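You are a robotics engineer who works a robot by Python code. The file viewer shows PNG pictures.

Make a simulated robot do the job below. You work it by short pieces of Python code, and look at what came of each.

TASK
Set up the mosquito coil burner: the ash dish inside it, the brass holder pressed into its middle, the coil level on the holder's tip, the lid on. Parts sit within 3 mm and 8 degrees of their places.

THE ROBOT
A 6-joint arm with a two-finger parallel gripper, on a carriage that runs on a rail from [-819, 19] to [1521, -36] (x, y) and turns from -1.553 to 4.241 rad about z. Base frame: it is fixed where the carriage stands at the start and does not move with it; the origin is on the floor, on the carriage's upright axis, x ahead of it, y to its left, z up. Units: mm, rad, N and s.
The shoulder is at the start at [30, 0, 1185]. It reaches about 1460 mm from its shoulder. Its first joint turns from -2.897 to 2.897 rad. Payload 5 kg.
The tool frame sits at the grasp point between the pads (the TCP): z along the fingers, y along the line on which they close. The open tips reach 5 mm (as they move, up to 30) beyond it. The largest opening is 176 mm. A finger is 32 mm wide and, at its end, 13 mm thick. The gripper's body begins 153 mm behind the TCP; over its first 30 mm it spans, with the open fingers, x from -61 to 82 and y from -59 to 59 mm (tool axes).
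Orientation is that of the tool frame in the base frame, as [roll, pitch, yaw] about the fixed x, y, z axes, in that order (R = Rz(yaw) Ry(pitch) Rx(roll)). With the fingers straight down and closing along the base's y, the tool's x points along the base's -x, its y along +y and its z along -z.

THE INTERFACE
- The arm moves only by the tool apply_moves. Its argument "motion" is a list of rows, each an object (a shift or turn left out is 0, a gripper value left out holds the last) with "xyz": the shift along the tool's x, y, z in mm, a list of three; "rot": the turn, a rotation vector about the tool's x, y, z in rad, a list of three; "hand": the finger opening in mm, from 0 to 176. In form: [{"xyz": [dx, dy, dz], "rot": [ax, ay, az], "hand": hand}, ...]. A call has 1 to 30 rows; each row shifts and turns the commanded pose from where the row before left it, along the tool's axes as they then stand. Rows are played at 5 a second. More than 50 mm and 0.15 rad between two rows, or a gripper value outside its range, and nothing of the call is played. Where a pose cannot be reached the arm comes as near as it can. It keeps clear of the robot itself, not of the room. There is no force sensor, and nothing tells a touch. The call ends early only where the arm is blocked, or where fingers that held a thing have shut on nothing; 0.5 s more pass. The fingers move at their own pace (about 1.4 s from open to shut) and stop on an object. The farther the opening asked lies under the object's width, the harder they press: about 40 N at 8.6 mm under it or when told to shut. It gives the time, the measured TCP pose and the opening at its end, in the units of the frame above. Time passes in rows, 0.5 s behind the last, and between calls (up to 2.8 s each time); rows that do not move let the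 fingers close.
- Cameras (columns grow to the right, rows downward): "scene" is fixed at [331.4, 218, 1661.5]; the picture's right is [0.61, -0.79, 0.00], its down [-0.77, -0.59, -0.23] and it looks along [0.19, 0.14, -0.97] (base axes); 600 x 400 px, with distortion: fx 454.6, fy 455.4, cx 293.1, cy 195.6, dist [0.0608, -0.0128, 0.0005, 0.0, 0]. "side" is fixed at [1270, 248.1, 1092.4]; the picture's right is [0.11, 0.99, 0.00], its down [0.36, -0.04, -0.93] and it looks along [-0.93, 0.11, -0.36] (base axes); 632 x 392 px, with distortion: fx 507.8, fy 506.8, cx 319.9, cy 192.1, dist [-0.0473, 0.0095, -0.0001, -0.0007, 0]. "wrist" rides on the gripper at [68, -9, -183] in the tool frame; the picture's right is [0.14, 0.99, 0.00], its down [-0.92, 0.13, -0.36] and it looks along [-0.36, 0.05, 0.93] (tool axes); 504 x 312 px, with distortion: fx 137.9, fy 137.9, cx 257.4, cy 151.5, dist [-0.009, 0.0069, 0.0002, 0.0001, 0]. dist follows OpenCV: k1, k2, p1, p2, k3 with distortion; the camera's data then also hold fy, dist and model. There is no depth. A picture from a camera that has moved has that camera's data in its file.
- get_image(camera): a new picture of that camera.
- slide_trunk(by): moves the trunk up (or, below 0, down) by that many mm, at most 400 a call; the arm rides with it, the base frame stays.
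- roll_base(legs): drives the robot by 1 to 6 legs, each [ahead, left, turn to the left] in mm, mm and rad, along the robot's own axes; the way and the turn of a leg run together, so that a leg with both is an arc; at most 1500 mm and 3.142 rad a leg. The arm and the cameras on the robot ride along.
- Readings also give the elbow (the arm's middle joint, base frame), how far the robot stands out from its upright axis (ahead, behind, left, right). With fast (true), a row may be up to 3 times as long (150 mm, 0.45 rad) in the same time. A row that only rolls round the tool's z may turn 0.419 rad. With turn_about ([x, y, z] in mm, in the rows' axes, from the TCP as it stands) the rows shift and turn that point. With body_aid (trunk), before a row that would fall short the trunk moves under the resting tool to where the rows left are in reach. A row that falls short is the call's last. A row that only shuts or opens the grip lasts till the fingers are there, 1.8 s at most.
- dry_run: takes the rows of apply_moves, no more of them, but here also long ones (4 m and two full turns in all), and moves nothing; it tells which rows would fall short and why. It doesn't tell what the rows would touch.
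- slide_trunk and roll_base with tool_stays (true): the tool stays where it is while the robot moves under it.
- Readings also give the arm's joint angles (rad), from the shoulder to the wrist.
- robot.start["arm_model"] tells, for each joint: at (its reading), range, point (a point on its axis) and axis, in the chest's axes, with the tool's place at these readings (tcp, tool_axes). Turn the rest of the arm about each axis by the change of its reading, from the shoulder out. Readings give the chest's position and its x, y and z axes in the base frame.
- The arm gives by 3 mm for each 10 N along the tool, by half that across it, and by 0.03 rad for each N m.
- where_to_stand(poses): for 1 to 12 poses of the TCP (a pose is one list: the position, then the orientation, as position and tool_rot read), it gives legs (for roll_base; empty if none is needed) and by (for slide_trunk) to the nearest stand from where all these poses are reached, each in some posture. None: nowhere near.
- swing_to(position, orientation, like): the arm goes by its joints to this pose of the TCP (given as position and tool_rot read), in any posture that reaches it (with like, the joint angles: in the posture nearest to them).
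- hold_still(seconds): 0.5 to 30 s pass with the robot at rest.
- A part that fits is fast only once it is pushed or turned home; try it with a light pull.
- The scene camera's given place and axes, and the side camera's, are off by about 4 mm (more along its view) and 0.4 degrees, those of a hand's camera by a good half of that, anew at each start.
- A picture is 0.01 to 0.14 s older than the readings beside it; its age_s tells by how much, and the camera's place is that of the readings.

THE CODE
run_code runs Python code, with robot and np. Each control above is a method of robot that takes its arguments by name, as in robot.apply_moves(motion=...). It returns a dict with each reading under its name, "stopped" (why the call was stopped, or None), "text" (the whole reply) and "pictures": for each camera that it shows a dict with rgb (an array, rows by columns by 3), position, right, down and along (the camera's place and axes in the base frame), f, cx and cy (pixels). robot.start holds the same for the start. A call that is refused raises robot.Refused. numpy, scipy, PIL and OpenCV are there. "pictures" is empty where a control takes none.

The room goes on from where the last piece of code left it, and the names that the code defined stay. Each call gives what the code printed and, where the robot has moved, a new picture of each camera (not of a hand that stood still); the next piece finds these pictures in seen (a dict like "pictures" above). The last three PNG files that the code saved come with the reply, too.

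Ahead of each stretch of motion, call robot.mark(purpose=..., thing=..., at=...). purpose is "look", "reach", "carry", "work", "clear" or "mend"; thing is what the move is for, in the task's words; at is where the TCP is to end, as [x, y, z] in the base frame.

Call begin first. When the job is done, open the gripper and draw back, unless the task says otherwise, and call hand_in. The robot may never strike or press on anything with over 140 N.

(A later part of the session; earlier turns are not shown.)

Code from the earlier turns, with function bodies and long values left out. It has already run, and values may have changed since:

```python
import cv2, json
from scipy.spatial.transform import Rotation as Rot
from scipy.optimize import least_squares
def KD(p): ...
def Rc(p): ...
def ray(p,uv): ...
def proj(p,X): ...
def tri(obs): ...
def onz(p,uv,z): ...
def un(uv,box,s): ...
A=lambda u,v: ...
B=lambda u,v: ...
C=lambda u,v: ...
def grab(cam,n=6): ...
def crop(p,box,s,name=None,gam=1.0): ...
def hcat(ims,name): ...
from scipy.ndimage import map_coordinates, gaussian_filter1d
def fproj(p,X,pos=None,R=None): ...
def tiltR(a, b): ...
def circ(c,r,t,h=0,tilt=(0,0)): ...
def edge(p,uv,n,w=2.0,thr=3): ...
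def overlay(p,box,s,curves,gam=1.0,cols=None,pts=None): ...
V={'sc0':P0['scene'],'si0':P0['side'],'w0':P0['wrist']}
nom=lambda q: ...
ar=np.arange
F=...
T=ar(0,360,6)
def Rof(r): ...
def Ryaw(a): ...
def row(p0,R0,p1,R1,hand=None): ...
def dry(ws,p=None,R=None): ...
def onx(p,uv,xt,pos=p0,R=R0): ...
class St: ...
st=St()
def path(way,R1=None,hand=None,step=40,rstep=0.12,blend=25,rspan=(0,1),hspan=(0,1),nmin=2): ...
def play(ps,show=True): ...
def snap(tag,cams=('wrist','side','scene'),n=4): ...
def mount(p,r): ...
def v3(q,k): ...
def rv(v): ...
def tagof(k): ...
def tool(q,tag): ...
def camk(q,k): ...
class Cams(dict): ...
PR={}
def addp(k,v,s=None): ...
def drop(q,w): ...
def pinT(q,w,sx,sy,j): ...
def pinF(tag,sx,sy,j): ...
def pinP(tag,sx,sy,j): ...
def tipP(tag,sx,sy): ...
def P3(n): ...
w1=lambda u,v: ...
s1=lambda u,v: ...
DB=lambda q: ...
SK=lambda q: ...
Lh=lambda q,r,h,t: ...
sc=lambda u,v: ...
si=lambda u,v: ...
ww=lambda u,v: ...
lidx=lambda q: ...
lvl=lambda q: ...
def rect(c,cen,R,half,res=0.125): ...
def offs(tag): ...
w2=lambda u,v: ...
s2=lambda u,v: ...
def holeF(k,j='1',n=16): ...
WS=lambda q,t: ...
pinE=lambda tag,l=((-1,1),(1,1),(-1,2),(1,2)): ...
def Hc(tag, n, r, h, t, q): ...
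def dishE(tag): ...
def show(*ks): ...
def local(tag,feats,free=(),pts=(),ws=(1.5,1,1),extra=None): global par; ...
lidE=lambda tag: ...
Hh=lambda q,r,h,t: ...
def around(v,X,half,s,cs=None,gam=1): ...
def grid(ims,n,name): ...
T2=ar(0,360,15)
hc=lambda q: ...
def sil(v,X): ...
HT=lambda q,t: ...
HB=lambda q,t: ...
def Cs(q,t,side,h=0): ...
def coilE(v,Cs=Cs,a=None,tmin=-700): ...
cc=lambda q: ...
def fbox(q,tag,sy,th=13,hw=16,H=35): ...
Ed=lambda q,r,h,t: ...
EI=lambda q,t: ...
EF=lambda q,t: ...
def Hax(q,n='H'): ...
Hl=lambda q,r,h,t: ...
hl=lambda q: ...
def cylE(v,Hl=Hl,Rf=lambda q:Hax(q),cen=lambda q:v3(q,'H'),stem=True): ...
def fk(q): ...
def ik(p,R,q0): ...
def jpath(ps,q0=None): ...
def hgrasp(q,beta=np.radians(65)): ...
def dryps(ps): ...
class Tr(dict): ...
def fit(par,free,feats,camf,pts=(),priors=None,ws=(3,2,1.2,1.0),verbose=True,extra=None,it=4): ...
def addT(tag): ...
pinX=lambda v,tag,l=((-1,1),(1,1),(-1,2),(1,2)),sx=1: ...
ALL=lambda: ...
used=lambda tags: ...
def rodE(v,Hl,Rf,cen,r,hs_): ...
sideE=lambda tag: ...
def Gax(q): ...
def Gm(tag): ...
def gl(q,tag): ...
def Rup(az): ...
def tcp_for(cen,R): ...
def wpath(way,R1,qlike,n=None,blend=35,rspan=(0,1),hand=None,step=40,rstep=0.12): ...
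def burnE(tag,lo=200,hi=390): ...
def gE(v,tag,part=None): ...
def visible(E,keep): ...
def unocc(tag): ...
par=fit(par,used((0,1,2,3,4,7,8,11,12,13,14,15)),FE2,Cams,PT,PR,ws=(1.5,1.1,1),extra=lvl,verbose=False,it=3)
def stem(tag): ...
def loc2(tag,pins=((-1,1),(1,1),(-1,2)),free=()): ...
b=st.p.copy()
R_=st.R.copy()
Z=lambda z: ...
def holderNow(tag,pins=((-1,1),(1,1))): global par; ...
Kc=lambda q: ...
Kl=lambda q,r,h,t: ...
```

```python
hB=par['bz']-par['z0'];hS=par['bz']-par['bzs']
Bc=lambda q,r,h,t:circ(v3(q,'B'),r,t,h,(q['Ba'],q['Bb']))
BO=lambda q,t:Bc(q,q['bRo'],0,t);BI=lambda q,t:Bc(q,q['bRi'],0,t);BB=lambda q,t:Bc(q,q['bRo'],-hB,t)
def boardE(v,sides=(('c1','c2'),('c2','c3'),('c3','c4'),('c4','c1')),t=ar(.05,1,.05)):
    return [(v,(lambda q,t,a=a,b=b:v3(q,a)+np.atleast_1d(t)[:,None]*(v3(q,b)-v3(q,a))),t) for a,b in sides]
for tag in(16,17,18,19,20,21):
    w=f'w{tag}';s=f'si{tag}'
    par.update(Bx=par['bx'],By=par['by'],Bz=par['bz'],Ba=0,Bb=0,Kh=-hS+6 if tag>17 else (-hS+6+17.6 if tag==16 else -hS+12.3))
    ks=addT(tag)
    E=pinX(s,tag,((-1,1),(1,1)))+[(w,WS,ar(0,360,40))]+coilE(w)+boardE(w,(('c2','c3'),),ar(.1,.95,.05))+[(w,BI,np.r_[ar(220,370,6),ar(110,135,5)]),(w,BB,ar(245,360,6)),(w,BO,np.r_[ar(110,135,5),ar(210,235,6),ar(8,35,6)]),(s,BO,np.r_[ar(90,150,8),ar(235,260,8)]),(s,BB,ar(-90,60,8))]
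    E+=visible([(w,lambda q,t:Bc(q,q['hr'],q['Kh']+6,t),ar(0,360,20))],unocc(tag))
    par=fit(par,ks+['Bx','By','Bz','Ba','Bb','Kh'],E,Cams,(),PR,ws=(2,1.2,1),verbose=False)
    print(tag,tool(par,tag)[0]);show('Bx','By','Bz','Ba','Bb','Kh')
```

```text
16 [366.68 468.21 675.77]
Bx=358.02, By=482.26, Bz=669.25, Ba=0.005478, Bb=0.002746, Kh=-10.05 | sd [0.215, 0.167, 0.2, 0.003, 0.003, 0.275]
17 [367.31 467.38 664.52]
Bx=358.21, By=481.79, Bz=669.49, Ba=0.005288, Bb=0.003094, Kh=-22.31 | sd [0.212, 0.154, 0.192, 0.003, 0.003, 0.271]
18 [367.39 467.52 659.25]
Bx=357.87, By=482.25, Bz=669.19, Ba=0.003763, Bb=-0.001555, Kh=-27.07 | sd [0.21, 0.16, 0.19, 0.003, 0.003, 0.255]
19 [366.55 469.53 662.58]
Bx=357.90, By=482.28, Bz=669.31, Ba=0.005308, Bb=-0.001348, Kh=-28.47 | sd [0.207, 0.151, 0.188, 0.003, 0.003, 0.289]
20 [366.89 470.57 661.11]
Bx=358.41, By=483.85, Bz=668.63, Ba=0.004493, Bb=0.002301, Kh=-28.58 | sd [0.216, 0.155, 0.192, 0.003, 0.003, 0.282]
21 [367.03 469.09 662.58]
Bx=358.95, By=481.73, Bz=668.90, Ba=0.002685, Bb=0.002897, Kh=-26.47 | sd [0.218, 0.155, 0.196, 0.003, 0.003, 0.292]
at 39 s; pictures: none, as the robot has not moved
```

```python
r=play([(Z(z),R_,None) for z in(667.7,669.3)]);snap(22);offs(22)
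def burnerFit(tag,Kh0=None,dz=0):
    global par
    w=f'w{tag}';s=f'si{tag}';addp(f'T{tag}w',-.8,1)
    par.update(Bx=par['bx'],By=par['by'],Bz=par['bz']+dz,Ba=0,Bb=0,Kh=Kh0 or -hS+7)
    ks=addT(tag)
    E=pinX(s,tag,((-1,1),(1,1)))+[(w,WS,ar(0,360,40))]+coilE(w)+boardE(w,(('c2','c3'),),ar(.1,.95,.05))+[(w,BI,np.r_[ar(220,370,6),ar(110,135,5)]),(w,BB,ar(245,360,6)),(w,BO,np.r_[ar(110,135,5),ar(210,235,6),ar(8,35,6)]),(s,BO,np.r_[ar(90,150,8),ar(235,260,8)]),(s,BB,ar(-90,60,8))]
    E+=visible([(w,lambda q,t:Bc(q,q['hr'],q['Kh']+6,t),ar(0,360,20))],unocc(tag))
    par=fit(par,ks+['Bx','By','Bz','Ba','Bb','Kh'],E,Cams,(),PR,ws=(2.5,2,1.2,1),verbose=False)
    print(tag,tool(par,tag)[0],tool(par,tag)[0]-v3(par,'B'));show('Bx','By','Bz','Ba','Bb','Kh')
burnerFit(22,dz=1)
hcat([crop(V[v],(237,115,277,170),9,gam=.5) for v in('w19','w20','w21','w22')],'a.png')
grid([overlay(camk(par,v),(345,190,430,265),8,[F['bo'](par,T),F['bb'](par,T)],gam=.7) for v in('si19','si20','si21','si22')],2,'b.png')
```

```text
rows 2 stopped None t 39.6 cmd [366.81 468.47 669.3 ] meas-cmd [-0.61 -0.67 -2.8 ] rot err mrad [-0.73 -3.23  0.2 ] w 22.2
off [-0.49 -0.62 -3.13] [-1.13 -3.84  0.52]
22 [366.39 467.78 665.77] [  8.13 -12.78  -3.7 ]
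Bx=358.26, By=480.56, Bz=669.47, Ba=0.003733, Bb=0.002319, Kh=-23.91 | sd [0.209, 0.155, 0.191, 0.003, 0.003, 0.293]
at 40 s; pictures: scene, wrist, side, a.png, b.png
```

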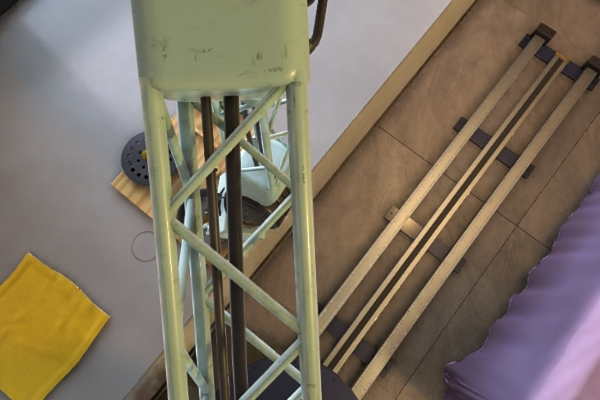

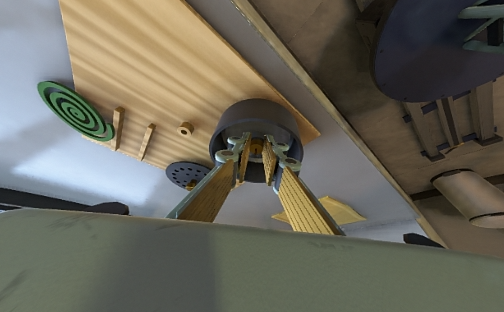

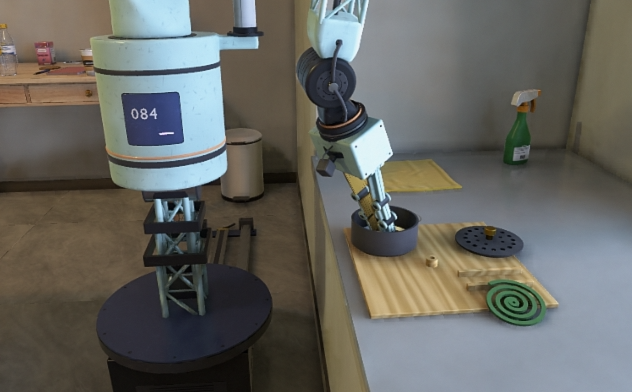

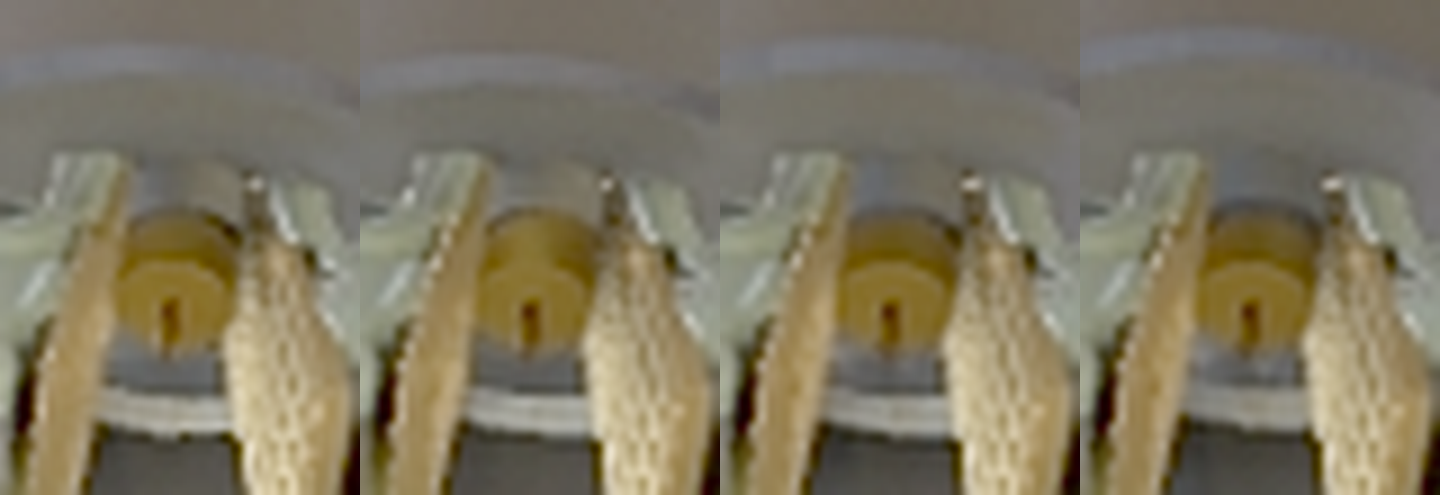

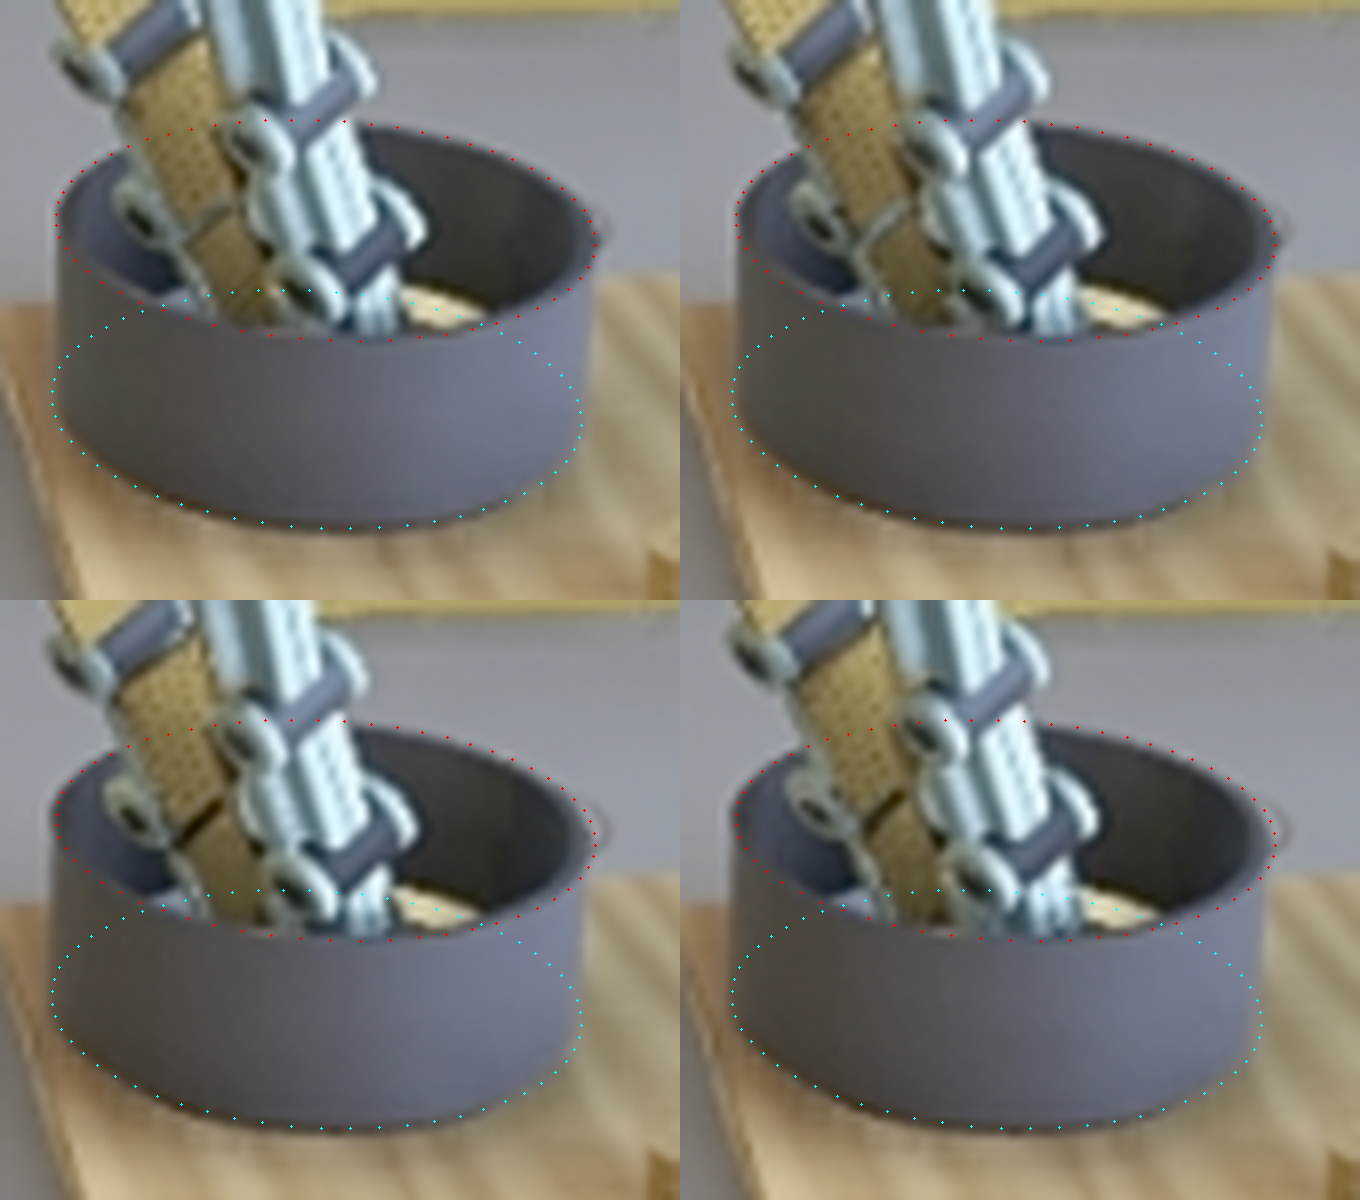

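```python
from scipy.ndimage import gaussian_filter
def shift(a,b,box):
    A_=V[a]['rgbf'].mean(2);B_=V[b]['rgbf'].mean(2);A_=gaussian_filter(A_,.6);B_=gaussian_filter(B_,.6)
    yy,xx=np.mgrid[box[1]:box[3],box[0]:box[2]];ref=A_[yy,xx]
    f=lambda x:(x[2]*map_coordinates(B_,[yy+x[1],xx+x[0]],order=3)+x[3]-ref).ravel()
    return least_squares(f,[0,0,1,0],loss='soft_l1',f_scale=2).x[:2]
for t_ in range(17,23):
    print(t_,'side: bottom',shift('si16',f'si{t_}',(362,249,412,259)),'left',shift('si16',f'si{t_}',(347,207,358,226)),'right',shift('si16',f'si{t_}',(412,228,424,250)),'top right',shift('si16',f'si{t_}',(402,204,418,214)),'board',shift('si16',f'si{t_}',(362,305,385,325)))
for t_ in(19,21,22):
    print(t_,'wrist vs 20: near rim',shift('w20',f'w{t_}',(235,116,285,129)),'outline',shift('w20',f'w{t_}',(215,95,300,115)),'dish far rim',shift('w20',f'w{t_}',(249,156,262,167)),'far rim',shift('w20',f'w{t_}',(246,178,263,189)),'pin',shift('w20',f'w{t_}',(252,146,259,156)))
hcat([crop(V[v],(237,95,277,195),9,gam=.5) for v in('w19','w20','w21','w22')],'a.png')
for t_ in range(15,23): print(t_,tool(par,t_)[0]-V[f'w{t_}']['cmd'],1000*Rot.from_matrix(tool(par,t_)[1]@V[f'w{t_}']['cR'].T).as_rotvec(),1000*(np.array(V[f'w{t_}']['q'])-ik(V[f'w{t_}']['cmd'],V[f'w{t_}']['cR'],np.array(V[f'w{t_}']['q']))))
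```

```text
17 side: bottom [0.04 0.02] left [-0.05  0.04] right [-0.01 -0.05] top right [0.28 0.07] board [-0.   -0.03]
18 side: bottom [ 0.03 -0.01] left [-0.    0.01] right [-0.   -0.01] top right [ 0.14 -0.04] board [ 0.05 -0.02]
19 side: bottom [ 0.19 -0.01] left [0.07 0.03] right [0.11 0.11] top right [ 0.27 -0.09] board [ 0.01 -0.03]
20 side: bottom [0.25 0.02] left [0.07 0.09] right [0.1  0.14] top right [ 0.3  -0.05] board [0.04 0.01]
21 side: bottom [-0.37  0.16] left [-0.71  0.08] right [-0.29 -0.34] top right [-0.34  0.22] board [0.08 0.03]
22 side: bottom [-0.33  0.15] left [-0.75  0.14] right [-0.21 -0.25] top right [-0.4  0.2] board [0.08 0.03]
19 wrist vs 20: near rim [ 1.38 -0.91] outline [ 0.14 -0.13] dish far rim [-0.12  0.15] far rim [-0.1   0.19] pin [-0.01 -0.11]
21 wrist vs 20: near rim [ 1.24 -1.44] outline [-1.21  0.  ] dish far rim [0.06 0.03] far rim [ 0.31 -0.07] pin [-0.03 -0.01]
22 wrist vs 20: near rim [ 1.29 -2.68] outline [-1.11 -0.6 ] dish far rim [ 0.15 -0.76] far rim [ 1.68 -0.75] pin [-0.05 -0.12]
15 [ 0.06 -1.32 -0.91] [-2.38 -3.96  2.12] [ -0.28   0.18  -0.     3.01   8.52   2.14 -11.25]
16 [-0.03 -0.46 -1.23] [-2.75 -4.35  1.16] [ -0.82   0.36   0.     2.4   10.57   2.72 -10.98]
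17 [ 0.5  -1.08  0.52] [-4.44 -3.44  3.15] [-1.23 -2.6  -0.    0.73 -1.16  7.29  1.98]
18 [ 0.58 -0.95  6.25] [ 7.48 10.42  3.94] [  8.77  -7.88  -0.     1.   -37.87  -2.31  25.93]
19 [-0.26  1.06 -1.02] [ 3.62 -3.14  1.36] [-1.23  1.69  0.    1.06  7.29 -4.52 -9.38]
20 [0.08 2.1  7.61] [20.64  0.66  1.03] [  7.77  -9.01   0.    11.57 -10.23 -16.55  -4.82]
21 [ 0.22  0.62 -3.42] [ 1.83 -5.37 -1.77] [ -1.23   3.92  -0.     4.09  22.63  -5.71 -24.24]
22 [-0.42 -0.68 -3.53] [-1.48 -4.93 -0.  ] [ -3.23   4.73   0.     1.41  22.33  -2.37 -22.63]
at 40 s; pictures: a.png
```

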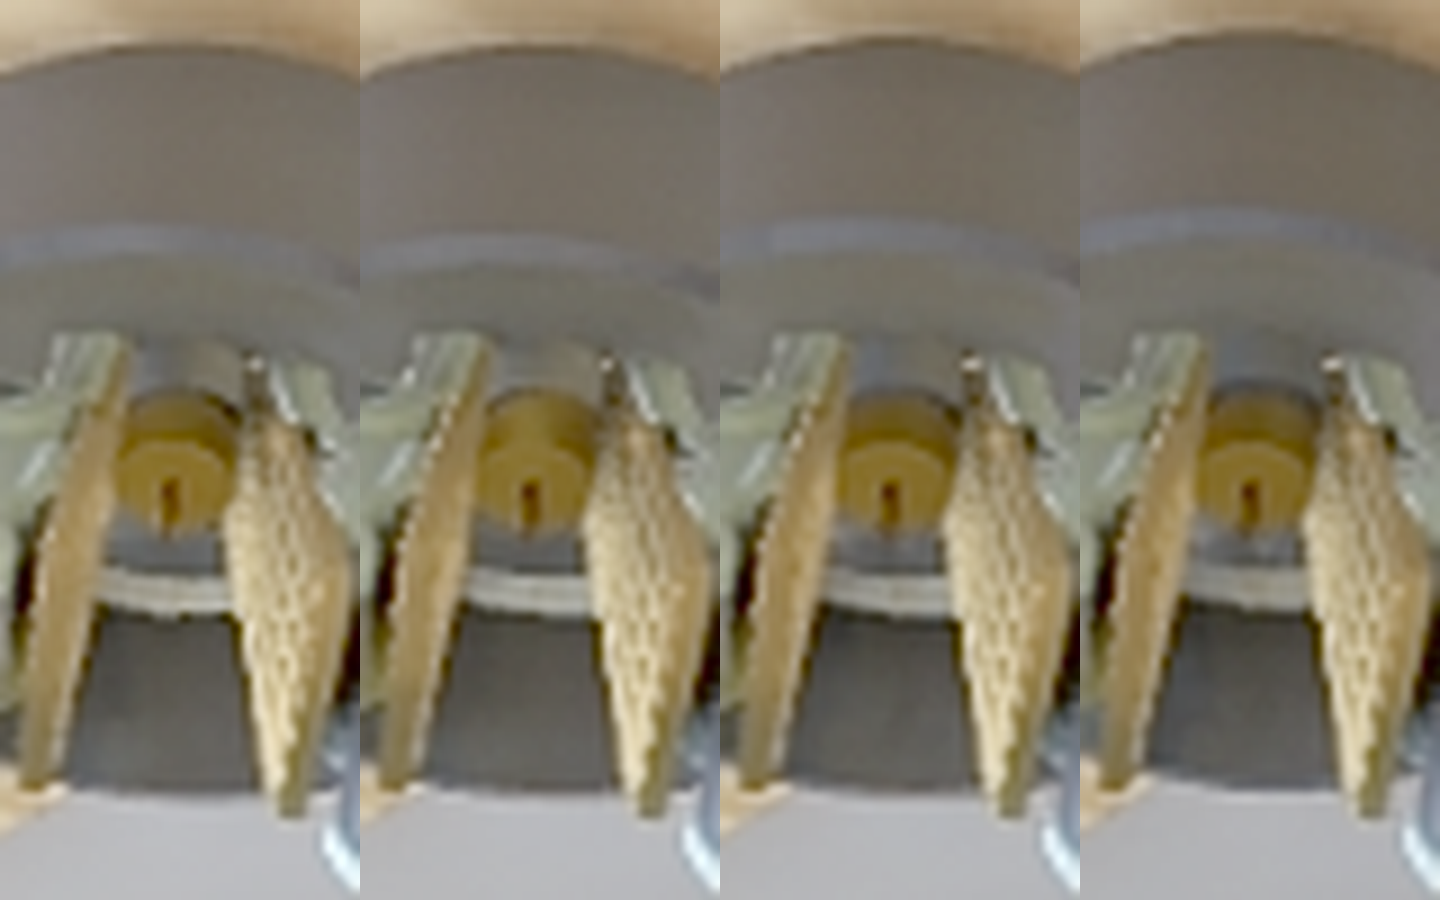

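```python
r=play([(Z(z),R_,None) for z in(672,676.5,681,684,685)]);snap(23);offs(23)
burnerFit(23,Kh0=-hS+6+22)
def jerr(t_): print(t_,tool(par,t_)[0]-V[f'w{t_}']['cmd'],1000*Rot.from_matrix(tool(par,t_)[1]@V[f'w{t_}']['cR'].T).as_rotvec(),1000*(np.array(V[f'w{t_}']['q'])-ik(V[f'w{t_}']['cmd'],V[f'w{t_}']['cR'],np.array(V[f'w{t_}']['q']))))
jerr(23)
print('side',shift('si16','si23',(362,249,412,259)),shift('si16','si23',(347,207,358,226)))
hcat([crop(V[v],(237,115,277,170),12,gam=.5) for v in('w16','w22','w23')],'a.png')
```

```text
rows 5 stopped None t 41.0 cmd [366.81 468.47 685.  ] meas-cmd [-2.71 -0.77 -0.5 ] rot err mrad [ 2.89 -5.24 -1.49] w 22.2
off [-2.77 -0.35 -0.76] [ 2.51 -4.89 -1.2 ]
23 [364.34 468.79 683.7 ] [  6.36 -12.51  14.81]
Bx=357.99, By=481.30, Bz=668.88, Ba=0.005158, Bb=0.002788, Kh=-4.51 | sd [0.216, 0.16, 0.202, 0.003, 0.003, 0.285]
23 [-2.47  0.32 -1.3 ] [ 2.26 -4.83 -2.24] [ -1.23   0.55  -0.     9.16  23.13  -6.43 -23.91]
side [-0.36  0.12] [-0.79  0.15]
at 41 s; pictures: scene, wrist, side, a.png
```

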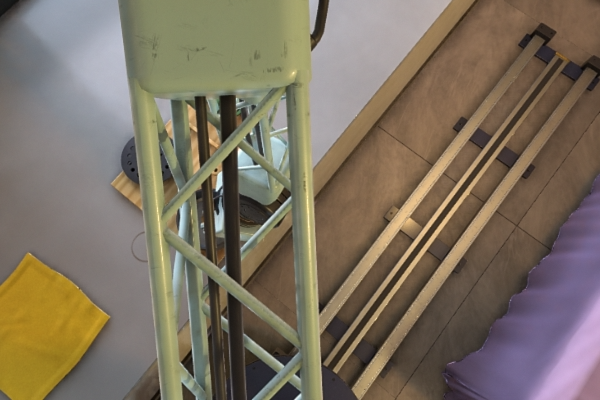

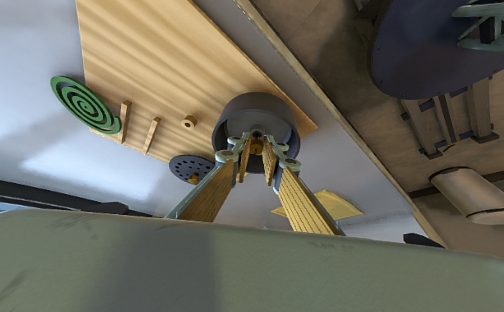

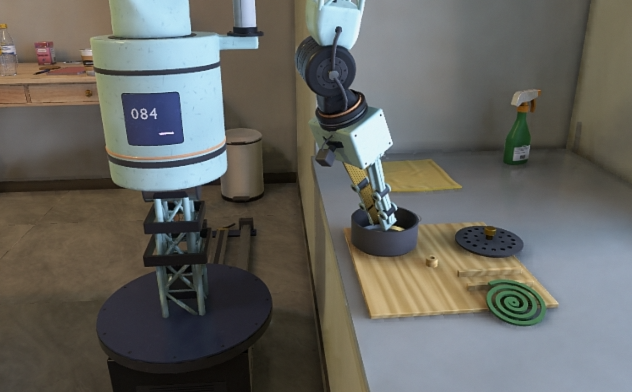

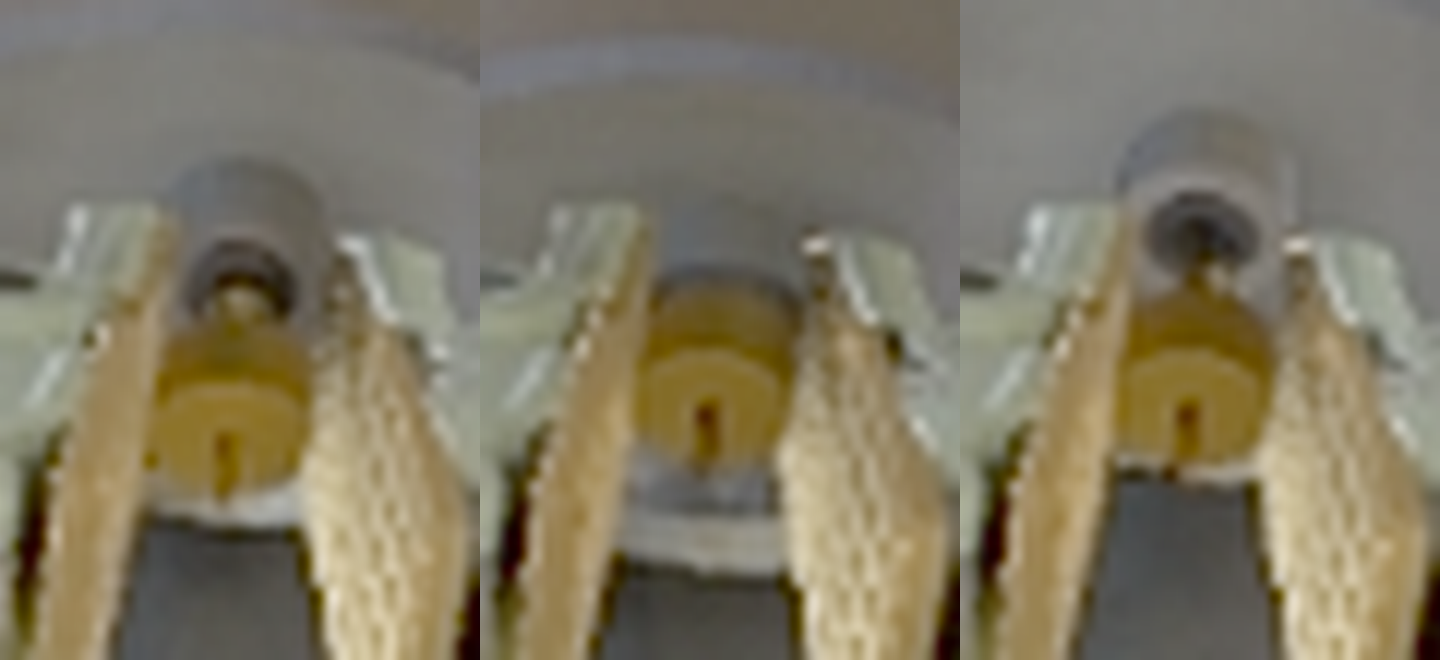

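```python
for a,b in((16,17),(17,18),(19,20),(20,21),(21,22),(22,23)):
    box=(252,148,259,156) if a<19 else (252,146,259,153)
    print(a,b,'pin',shift(f'w{a}',f'w{b}',box))
# relative wrist poses from tracked features on board / sill / floor
def relpose(ref,tag):
    c=camk(par,f'w{ref}');g0=cv2.cvtColor(V[f'w{ref}']['rgb'],cv2.COLOR_RGB2GRAY);g1=cv2.cvtColor(V[f'w{tag}']['rgb'],cv2.COLOR_RGB2GRAY)
    return c,g0,g1
def tmplSide(ref,tag):
    # shift of the knuckles in the side picture
    out=[]
    for sy in(-1,1):
        u0=fproj(camk(par,f'si{ref}'),pinP(ref,1,sy,1)(par))[0];u1=fproj(camk(par,f'si{tag}'),pinP(tag,1,sy,1)(par))[0]
        A_=gaussian_filter(V[f'si{ref}']['rgbf'].mean(2),.6);B_=gaussian_filter(V[f'si{tag}']['rgbf'].mean(2),.6)
        yy,xx=np.mgrid[-3:3.1:.5,-2.5:2.6:.5];ref_=map_coordinates(A_,[yy+u0[1],xx+u0[0]],order=3)
        f=lambda x:(x[2]*map_coordinates(B_,[yy+x[1],xx+x[0]],order=3)+x[3]-ref_).ravel()
        out.append(least_squares(f,[*u1,1,0]).x[:2])
    return out
for tag in range(15,24):
    w=f'w{tag}';s=f'si{tag}';ks=addT(tag)
    uv=tmplSide(15,tag) if tag>15 else None
    E=[(w,WS,ar(0,360,30))]+coilE(w)+boardE(w,(('c2','c3'),),ar(.05,.99,.02))+boardE(w,(('c1','c2'),),ar(.45,.99,.02))+boardE(w,(('c4','c1'),),ar(.56,.9,.02))+boardE(w,(('c3','c4'),),ar(.01,.13,.02))+[(w,F['lr'],ar(-70,60,6))]
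    if tag==15:E+=pinX(s,tag)
    par=fit(par,ks,E,Cams,[(s,pinP(tag,1,sy,1),u,.12) for sy,u in zip((-1,1),uv)] if uv else (),PR,ws=(1.2,1),verbose=False)
    e=tool(par,tag)[0]-V[w]['cmd'];print(tag,tool(par,tag)[0],e,'raw',tool({},tag)[0]-V[w]['cmd'],1000*Rot.from_matrix(tool(par,tag)[1]@V[w]['cR'].T).as_rotvec(),V[w]['q'])
```

```text
16 17 pin [-0.14 -0.13]
17 18 pin [0.17 0.15]
19 20 pin [0.02 0.36]
20 21 pin [-0.03 -0.09]
21 22 pin [-0.01 -0.01]
22 23 pin [ 0.02 -0.14]
15 [366.49 466.8  714.11] [-0.02 -0.67 -1.39] raw [ 0.65 -1.09 -1.65] [-2.41 -4.72  1.37] [-0.703, 1.018, 0.0, 2.302, -1.082, -0.489, -0.386]
16 [366.66 469.08 675.41] [-0.05  0.41 -1.59] raw [ 0.04 -0.93 -1.01] [-3.87 -5.2   0.06] [-0.705, 1.087, 0.0, 2.272, -1.016, -0.508, -0.457]
17 [367.18 468.47 664.22] [ 0.37 -0.    0.22] raw [ 1.13 -0.98  0.44] [-5.81 -4.26  1.28] [-0.705, 1.107, 0.0, 2.26, -1.009, -0.51, -0.466]
18 [367.11 468.37 659.27] [ 0.3  -0.1   6.27] raw [-0.21 -0.91  6.97] [ 7.51 11.05  1.51] [-0.695, 1.121, 0.0, 2.251, -1.031, -0.525, -0.459]
19 [366.44 469.44 662.43] [-0.37  0.97 -1.17] raw [ 0.03  0.86 -0.88] [ 3.24 -4.2   1.74] [-0.705, 1.112, 0.0, 2.26, -1.0, -0.522, -0.478]
20 [366.7  470.79 661.42] [-0.11  2.32  7.92] raw [-0.13  1.75  8.66] [17.99 -0.12  0.9 ] [-0.696, 1.119, 0.0, 2.262, -1.004, -0.539, -0.489]
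21 [366.92 469.28 662.86] [ 0.11  0.81 -3.14] raw [-0.32 -0.22 -2.35] [-0.39 -5.86 -1.82] [-0.705, 1.11, 0.0, 2.265, -0.988, -0.522, -0.489]
22 [366.27 468.58 665.55] [-0.54  0.11 -3.75] raw [-0.49 -0.62 -3.13] [-2.87 -5.8  -1.72] [-0.707, 1.105, 0.0, 2.265, -0.993, -0.517, -0.482]
23 [364.23 468.73 683.9 ] [-2.59  0.26 -1.1 ] raw [-2.77 -0.35 -0.76] [ 0.71 -5.58 -2.13] [-0.705, 1.073, 0.0, 2.285, -1.016, -0.513, -0.456]
at 41 s; pictures: none, as the robot has not moved
```

```python
r=play([(Z(z)+[0.3,0,0],R_,None) for z in(683,680.7,679.5)]);snap(24);offs(24)
def toolFit(tag):
    global par
    w=f'w{tag}';s=f'si{tag}';ks=addT(tag);addp(f'T{tag}w',-.8,1)
    uv=tmplSide(15,tag)
    E=[(w,WS,ar(0,360,30))]+coilE(w)+boardE(w,(('c2','c3'),),ar(.05,.99,.02))+boardE(w,(('c1','c2'),),ar(.45,.99,.02))+boardE(w,(('c4','c1'),),ar(.56,.9,.02))+boardE(w,(('c3','c4'),),ar(.01,.13,.02))+[(w,F['lr'],ar(-70,60,6))]
    par=fit(par,ks,E,Cams,[(s,pinP(tag,1,sy,1),u,.12) for sy,u in zip((-1,1),uv)],PR,ws=(1.2,1),verbose=False)
    e=tool(par,tag)[0]-V[w]['cmd'];print(tag,tool(par,tag)[0],e,'raw',tool({},tag)[0]-V[w]['cmd'],1000*Rot.from_matrix(tool(par,tag)[1]@V[w]['cR'].T).as_rotvec(),V[w]['q'])
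burnerFit(24,Kh0=-10);toolFit(24)
hcat([crop(V[v],(243,125,271,165),18,gam=.5) for v in('w16','w23','w24')],'a.png')
```

```text
Traceback (most recent call last):
  File "code52", line 2, in <module>
    r=play([(Z(z)+[0.3,0,0],R_,None) for z in(683,680.7,679.5)]);snap(24);offs(24)
             ~^^^
  File "code44", line 2, in <lambda>
    b=st.p.copy();R_=st.R.copy();Z=lambda z:np.array([b[0],b[1],z])
                                                      ~^^^
TypeError: 'int' object is not subscriptable
at 41 s; pictures: none, as the robot has not moved
```

```python
Z=lambda z,x=367.1,y=468.47:np.array([x,y,z])
r=play([(Z(z),R_,None) for z in(683,680.7,679.5)]);snap(24);offs(24)
def toolFit(tag):
    global par
    w=f'w{tag}';s=f'si{tag}';ks=addT(tag);addp(f'T{tag}w',-.8,1)
    uv=tmplSide(15,tag)
    E=[(w,WS,ar(0,360,30))]+coilE(w)+boardE(w,(('c2','c3'),),ar(.05,.99,.02))+boardE(w,(('c1','c2'),),ar(.45,.99,.02))+boardE(w,(('c4','c1'),),ar(.56,.9,.02))+boardE(w,(('c3','c4'),),ar(.01,.13,.02))+[(w,F['lr'],ar(-70,60,6))]
    par=fit(par,ks,E,Cams,[(s,pinP(tag,1,sy,1),u,.12) for sy,u in zip((-1,1),uv)],PR,ws=(1.2,1),verbose=False)
    e=tool(par,tag)[0]-V[w]['cmd'];print(tag,tool(par,tag)[0],e,'raw',tool({},tag)[0]-V[w]['cmd'],1000*Rot.from_matrix(tool(par,tag)[1]@V[w]['cR'].T).as_rotvec(),V[w]['q'])
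burnerFit(24,Kh0=-10);toolFit(24)
hcat([crop(V[v],(243,125,271,165),18,gam=.5) for v in('w16','w23','w24')],'a.png')
```

```text
rows 3 stopped None t 41.9 cmd [367.1  468.47 679.5 ] meas-cmd [-3.5  -0.67 -0.6 ] rot err mrad [ 1.93 -3.71 -0.65] w 22.2
off [-2.   -0.51 -0.26] [ 2.19 -3.01 -0.22]
24 [365.13 467.95 679.06] [  7.05 -13.     9.98]
Bx=358.09, By=480.96, Bz=669.07, Ba=0.003669, Bb=0.001726, Kh=-10.15 | sd [0.215, 0.167, 0.199, 0.003, 0.003, 0.278]
24 [365.38 469.11 678.51] [-1.72  0.64 -0.99] raw [-2.   -0.51 -0.26] [ 0.73 -4.72 -1.43] [-0.705, 1.084, 0.0, 2.278, -1.014, -0.515, -0.461]
at 42 s; pictures: scene, wrist, side, a.png
```

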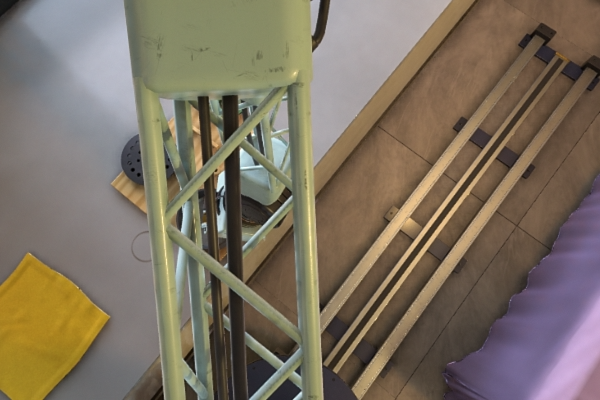

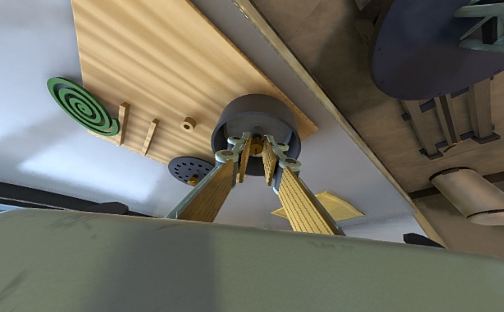

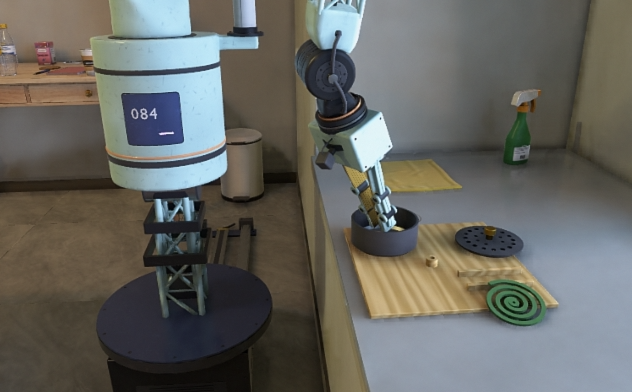

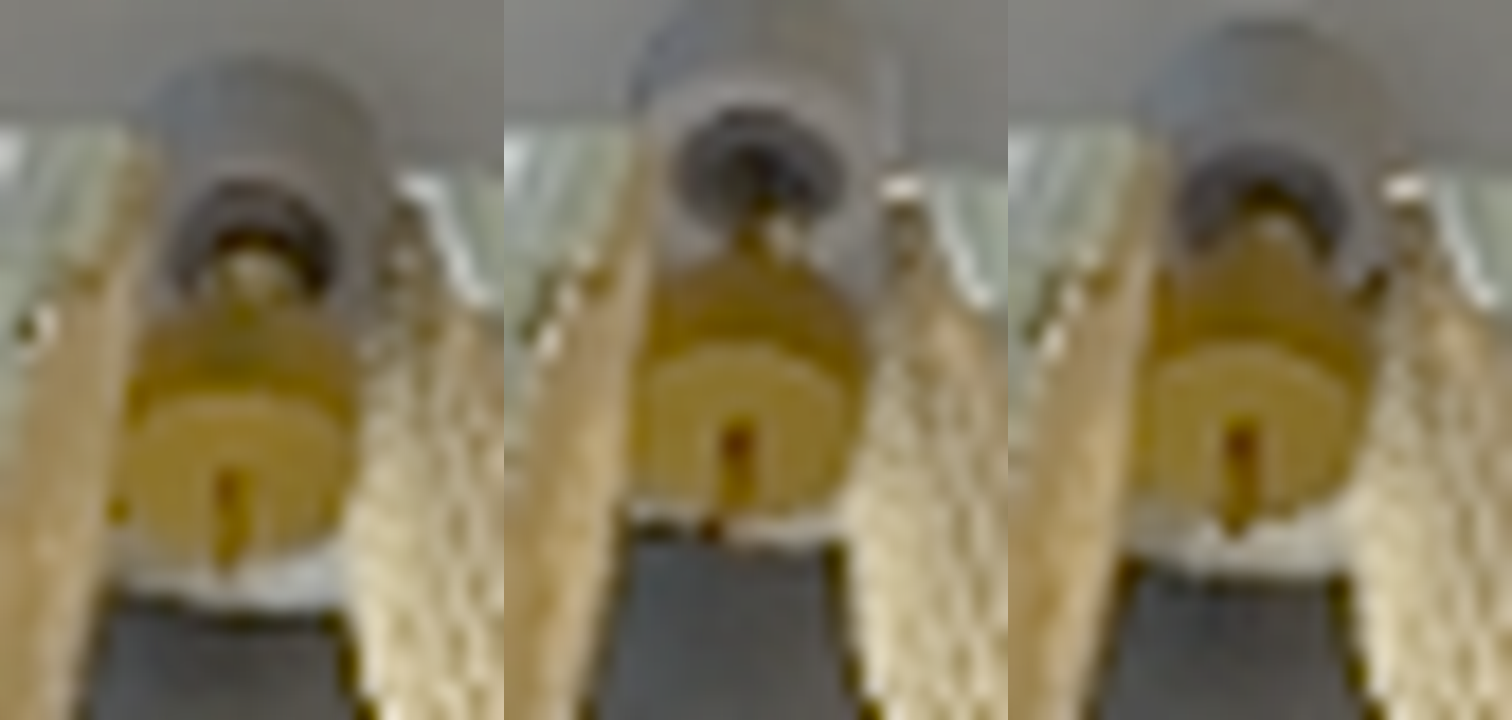

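```python
r=play([(Z(z,x),R_,None) for z,x in((678.5,367.8),(676.8,367.7),(674.5,367.5),(672,367.1),(669.5,366.8),(667,366.6))]);snap(25);offs(25)
burnerFit(25,Kh0=-22);toolFit(25)
hcat([crop(V[v],(243,125,271,165),18,gam=.5) for v in('w17','w22','w25')],'a.png')
```

```text
rows 6 stopped None t 43.4 cmd [366.6  468.47 667.  ] meas-cmd [-0.8  -1.07  1.  ] rot err mrad [ 1.93 -3.7   2.35] w 22.2
off [-0.29 -0.39  0.83] [ 2.13 -3.29  1.78]
25 [366.45 467.82 668.56] [  8.18 -12.67  -0.6 ]
Bx=358.27, By=480.49, Bz=669.16, Ba=0.004857, Bb=0.003148, Kh=-21.12 | sd [0.209, 0.152, 0.189, 0.003, 0.003, 0.274]
25 [366.73 469.01 667.77] [0.13 0.54 0.77] raw [-0.29 -0.39  0.83] [ 0.41 -5.46 -0.21] [-0.703, 1.101, 0.0, 2.267, -1.004, -0.518, -0.475]
at 43 s; pictures: scene, wrist, side, a.png
```

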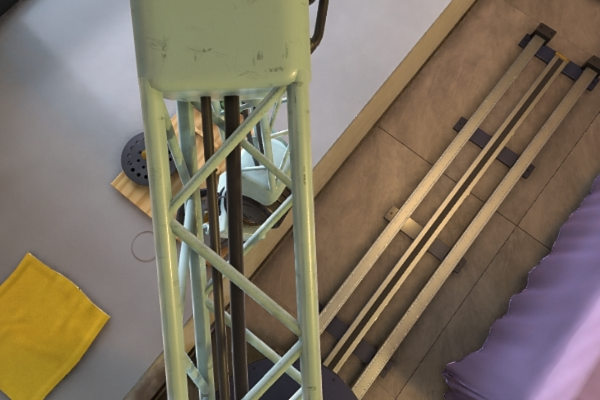

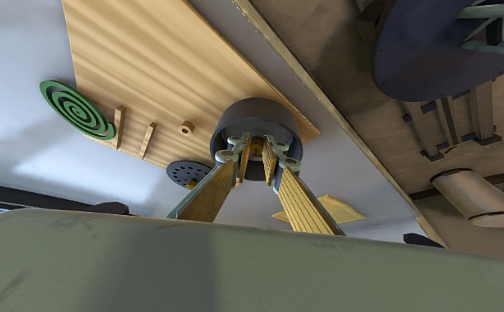

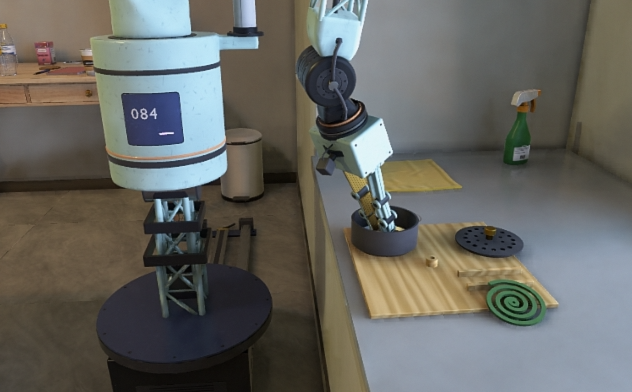

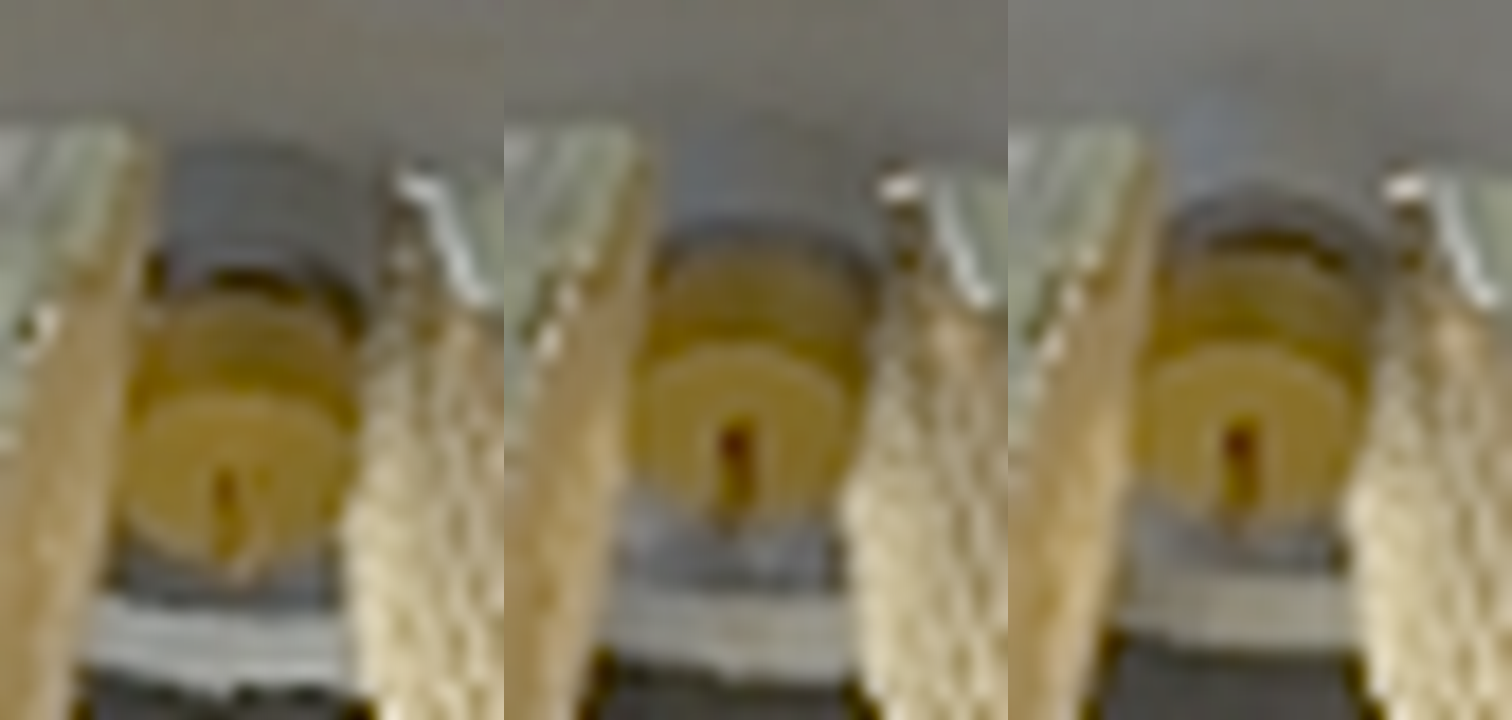

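```python
r=play([(Z(z,366.6,y),R_,None) for z,y in((664,468.4),(660.5,468.2),(657,467.8),(654,467.4),(652,467.2))]);snap(26);offs(26)
burnerFit(26,Kh0=-28.4);toolFit(26)
hcat([crop(V[v],(243,125,271,165),18,gam=.5) for v in('w20','w25','w26')],'a.png')
```

```text
rows 5 stopped None t 44.6 cmd [366.6 467.2 652. ] meas-cmd [ 0.   0.3 10.2] rot err mrad [18.6   3.62  4.02] w 22.2
off [-0.02  0.48 10.3 ] [19.59  3.59  2.75]
26 [366.85 468.13 661.57] [  8.41 -13.24  -7.47]
Bx=358.44, By=481.37, Bz=669.04, Ba=0.005645, Bb=0.002529, Kh=-27.82 | sd [0.216, 0.163, 0.197, 0.003, 0.003, 0.274]
26 [366.69 468.44 661.62] [0.09 1.24 9.62] raw [-0.02  0.48 10.3 ] [17.08  1.79  0.75] [-0.693, 1.119, 0.0, 2.262, -1.007, -0.539, -0.489]
at 45 s; pictures: scene, wrist, side, a.png
```

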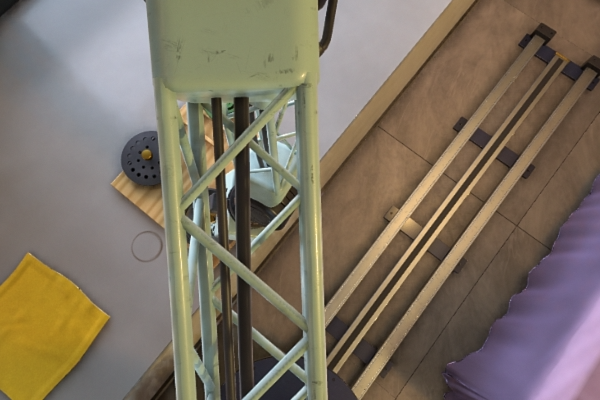

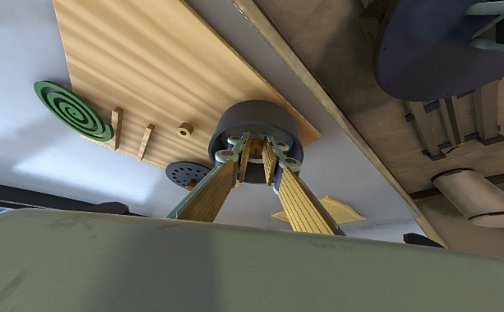

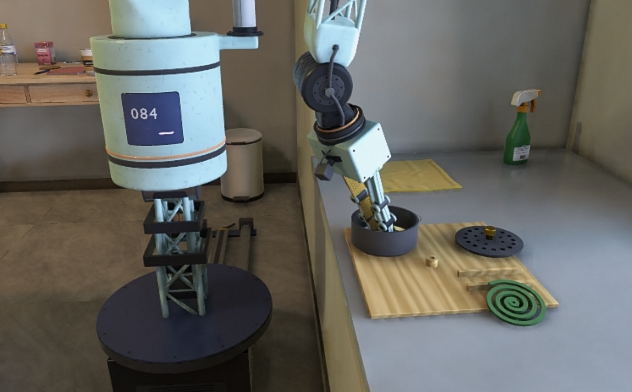

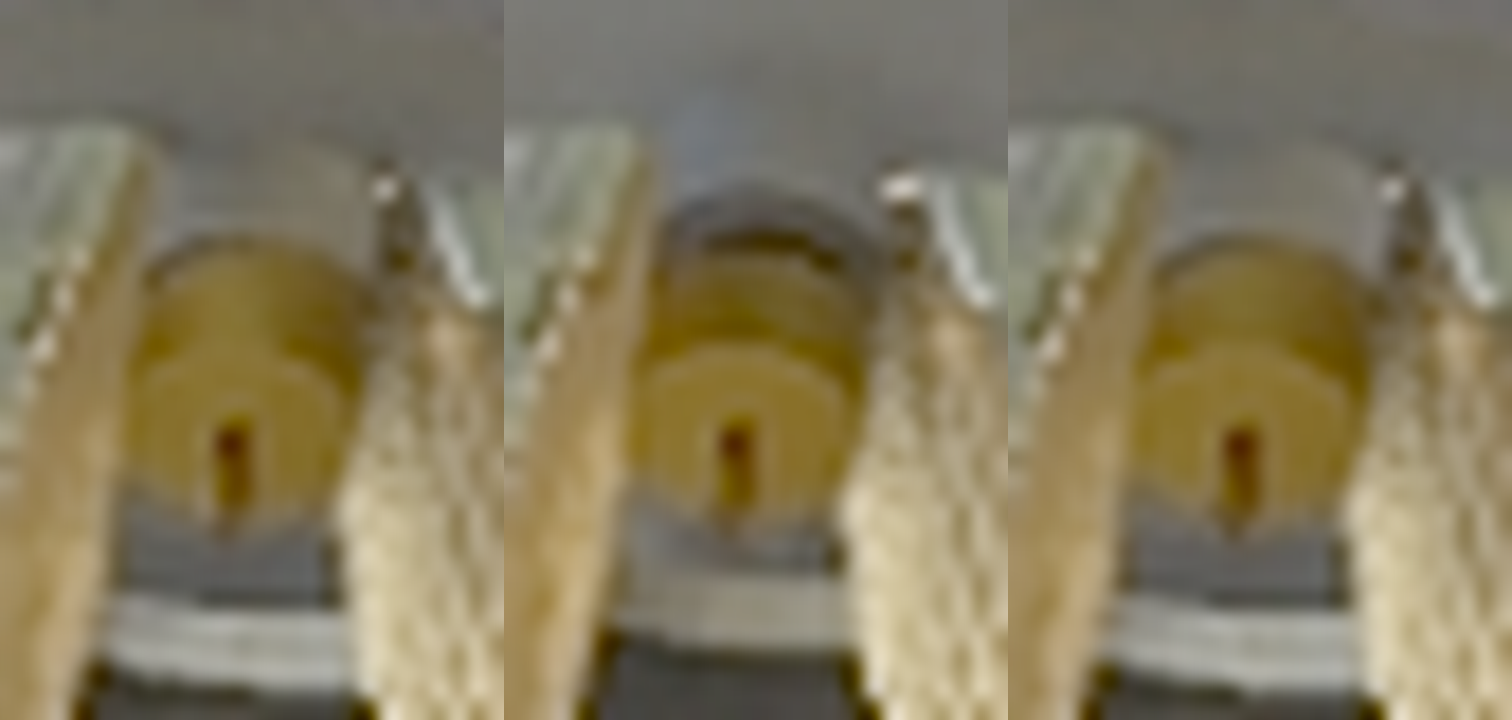

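```python
r=play([(Z(z,366.8,y),R_,None) for z,y in((655.5,467.6),(659.5,468.0),(662.5,468.3),(663.9,468.4))]);snap(27);offs(27)
burnerFit(27,Kh0=-28.4);toolFit(27)
for t_ in(20,21,27):
    print(t_,'vs 26: near rim',shift('w26',f'w{t_}',(235,116,285,129)),'dish far rim',shift('w26',f'w{t_}',(249,156,262,167)),'far rim',shift('w26',f'w{t_}',(246,178,263,189)),'pin',shift('w26',f'w{t_}',(252,146,259,153)))
hcat([crop(V[v],(243,115,271,165),16,gam=.5) for v in('w21','w26','w27')],'a.png')
```

```text
rows 4 stopped None t 45.5 cmd [366.8 468.4 663.9] meas-cmd [-0.2 -0.4 -1.3] rot err mrad [ 2.18 -0.34  1.62] w 22.2
off [ 0.23 -0.24 -1.48] [ 2.14 -1.09  2.18]
27 [367.17 469.08 661.51] [  8.22 -12.67  -7.59]
Bx=358.94, By=481.74, Bz=669.10, Ba=0.006127, Bb=0.004576, Kh=-27.45 | sd [0.223, 0.158, 0.199, 0.003, 0.003, 0.285]
27 [366.74 469.27 661.76] [-0.06  0.87 -2.14] raw [ 0.23 -0.24 -1.48] [ 1.44 -2.47  0.5 ] [-0.702, 1.112, 0.0, 2.262, -1.002, -0.522, -0.48]
20 vs 26: near rim [-0.19  0.12] dish far rim [ 0.06 -0.03] far rim [ 0.31 -0.05] pin [ 0.03 -0.22]
21 vs 26: near rim [ 0.92 -1.28] dish far rim [ 0.11 -0.02] far rim [ 0.18 -0.16] pin [ 0.01 -0.28]
27 vs 26: near rim [ 1.33 -0.44] dish far rim [-0.42  0.14] far rim [0.3  0.27] pin [ 0.19 -0.23]
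at 46 s; pictures: scene, wrist, side, a.png
```

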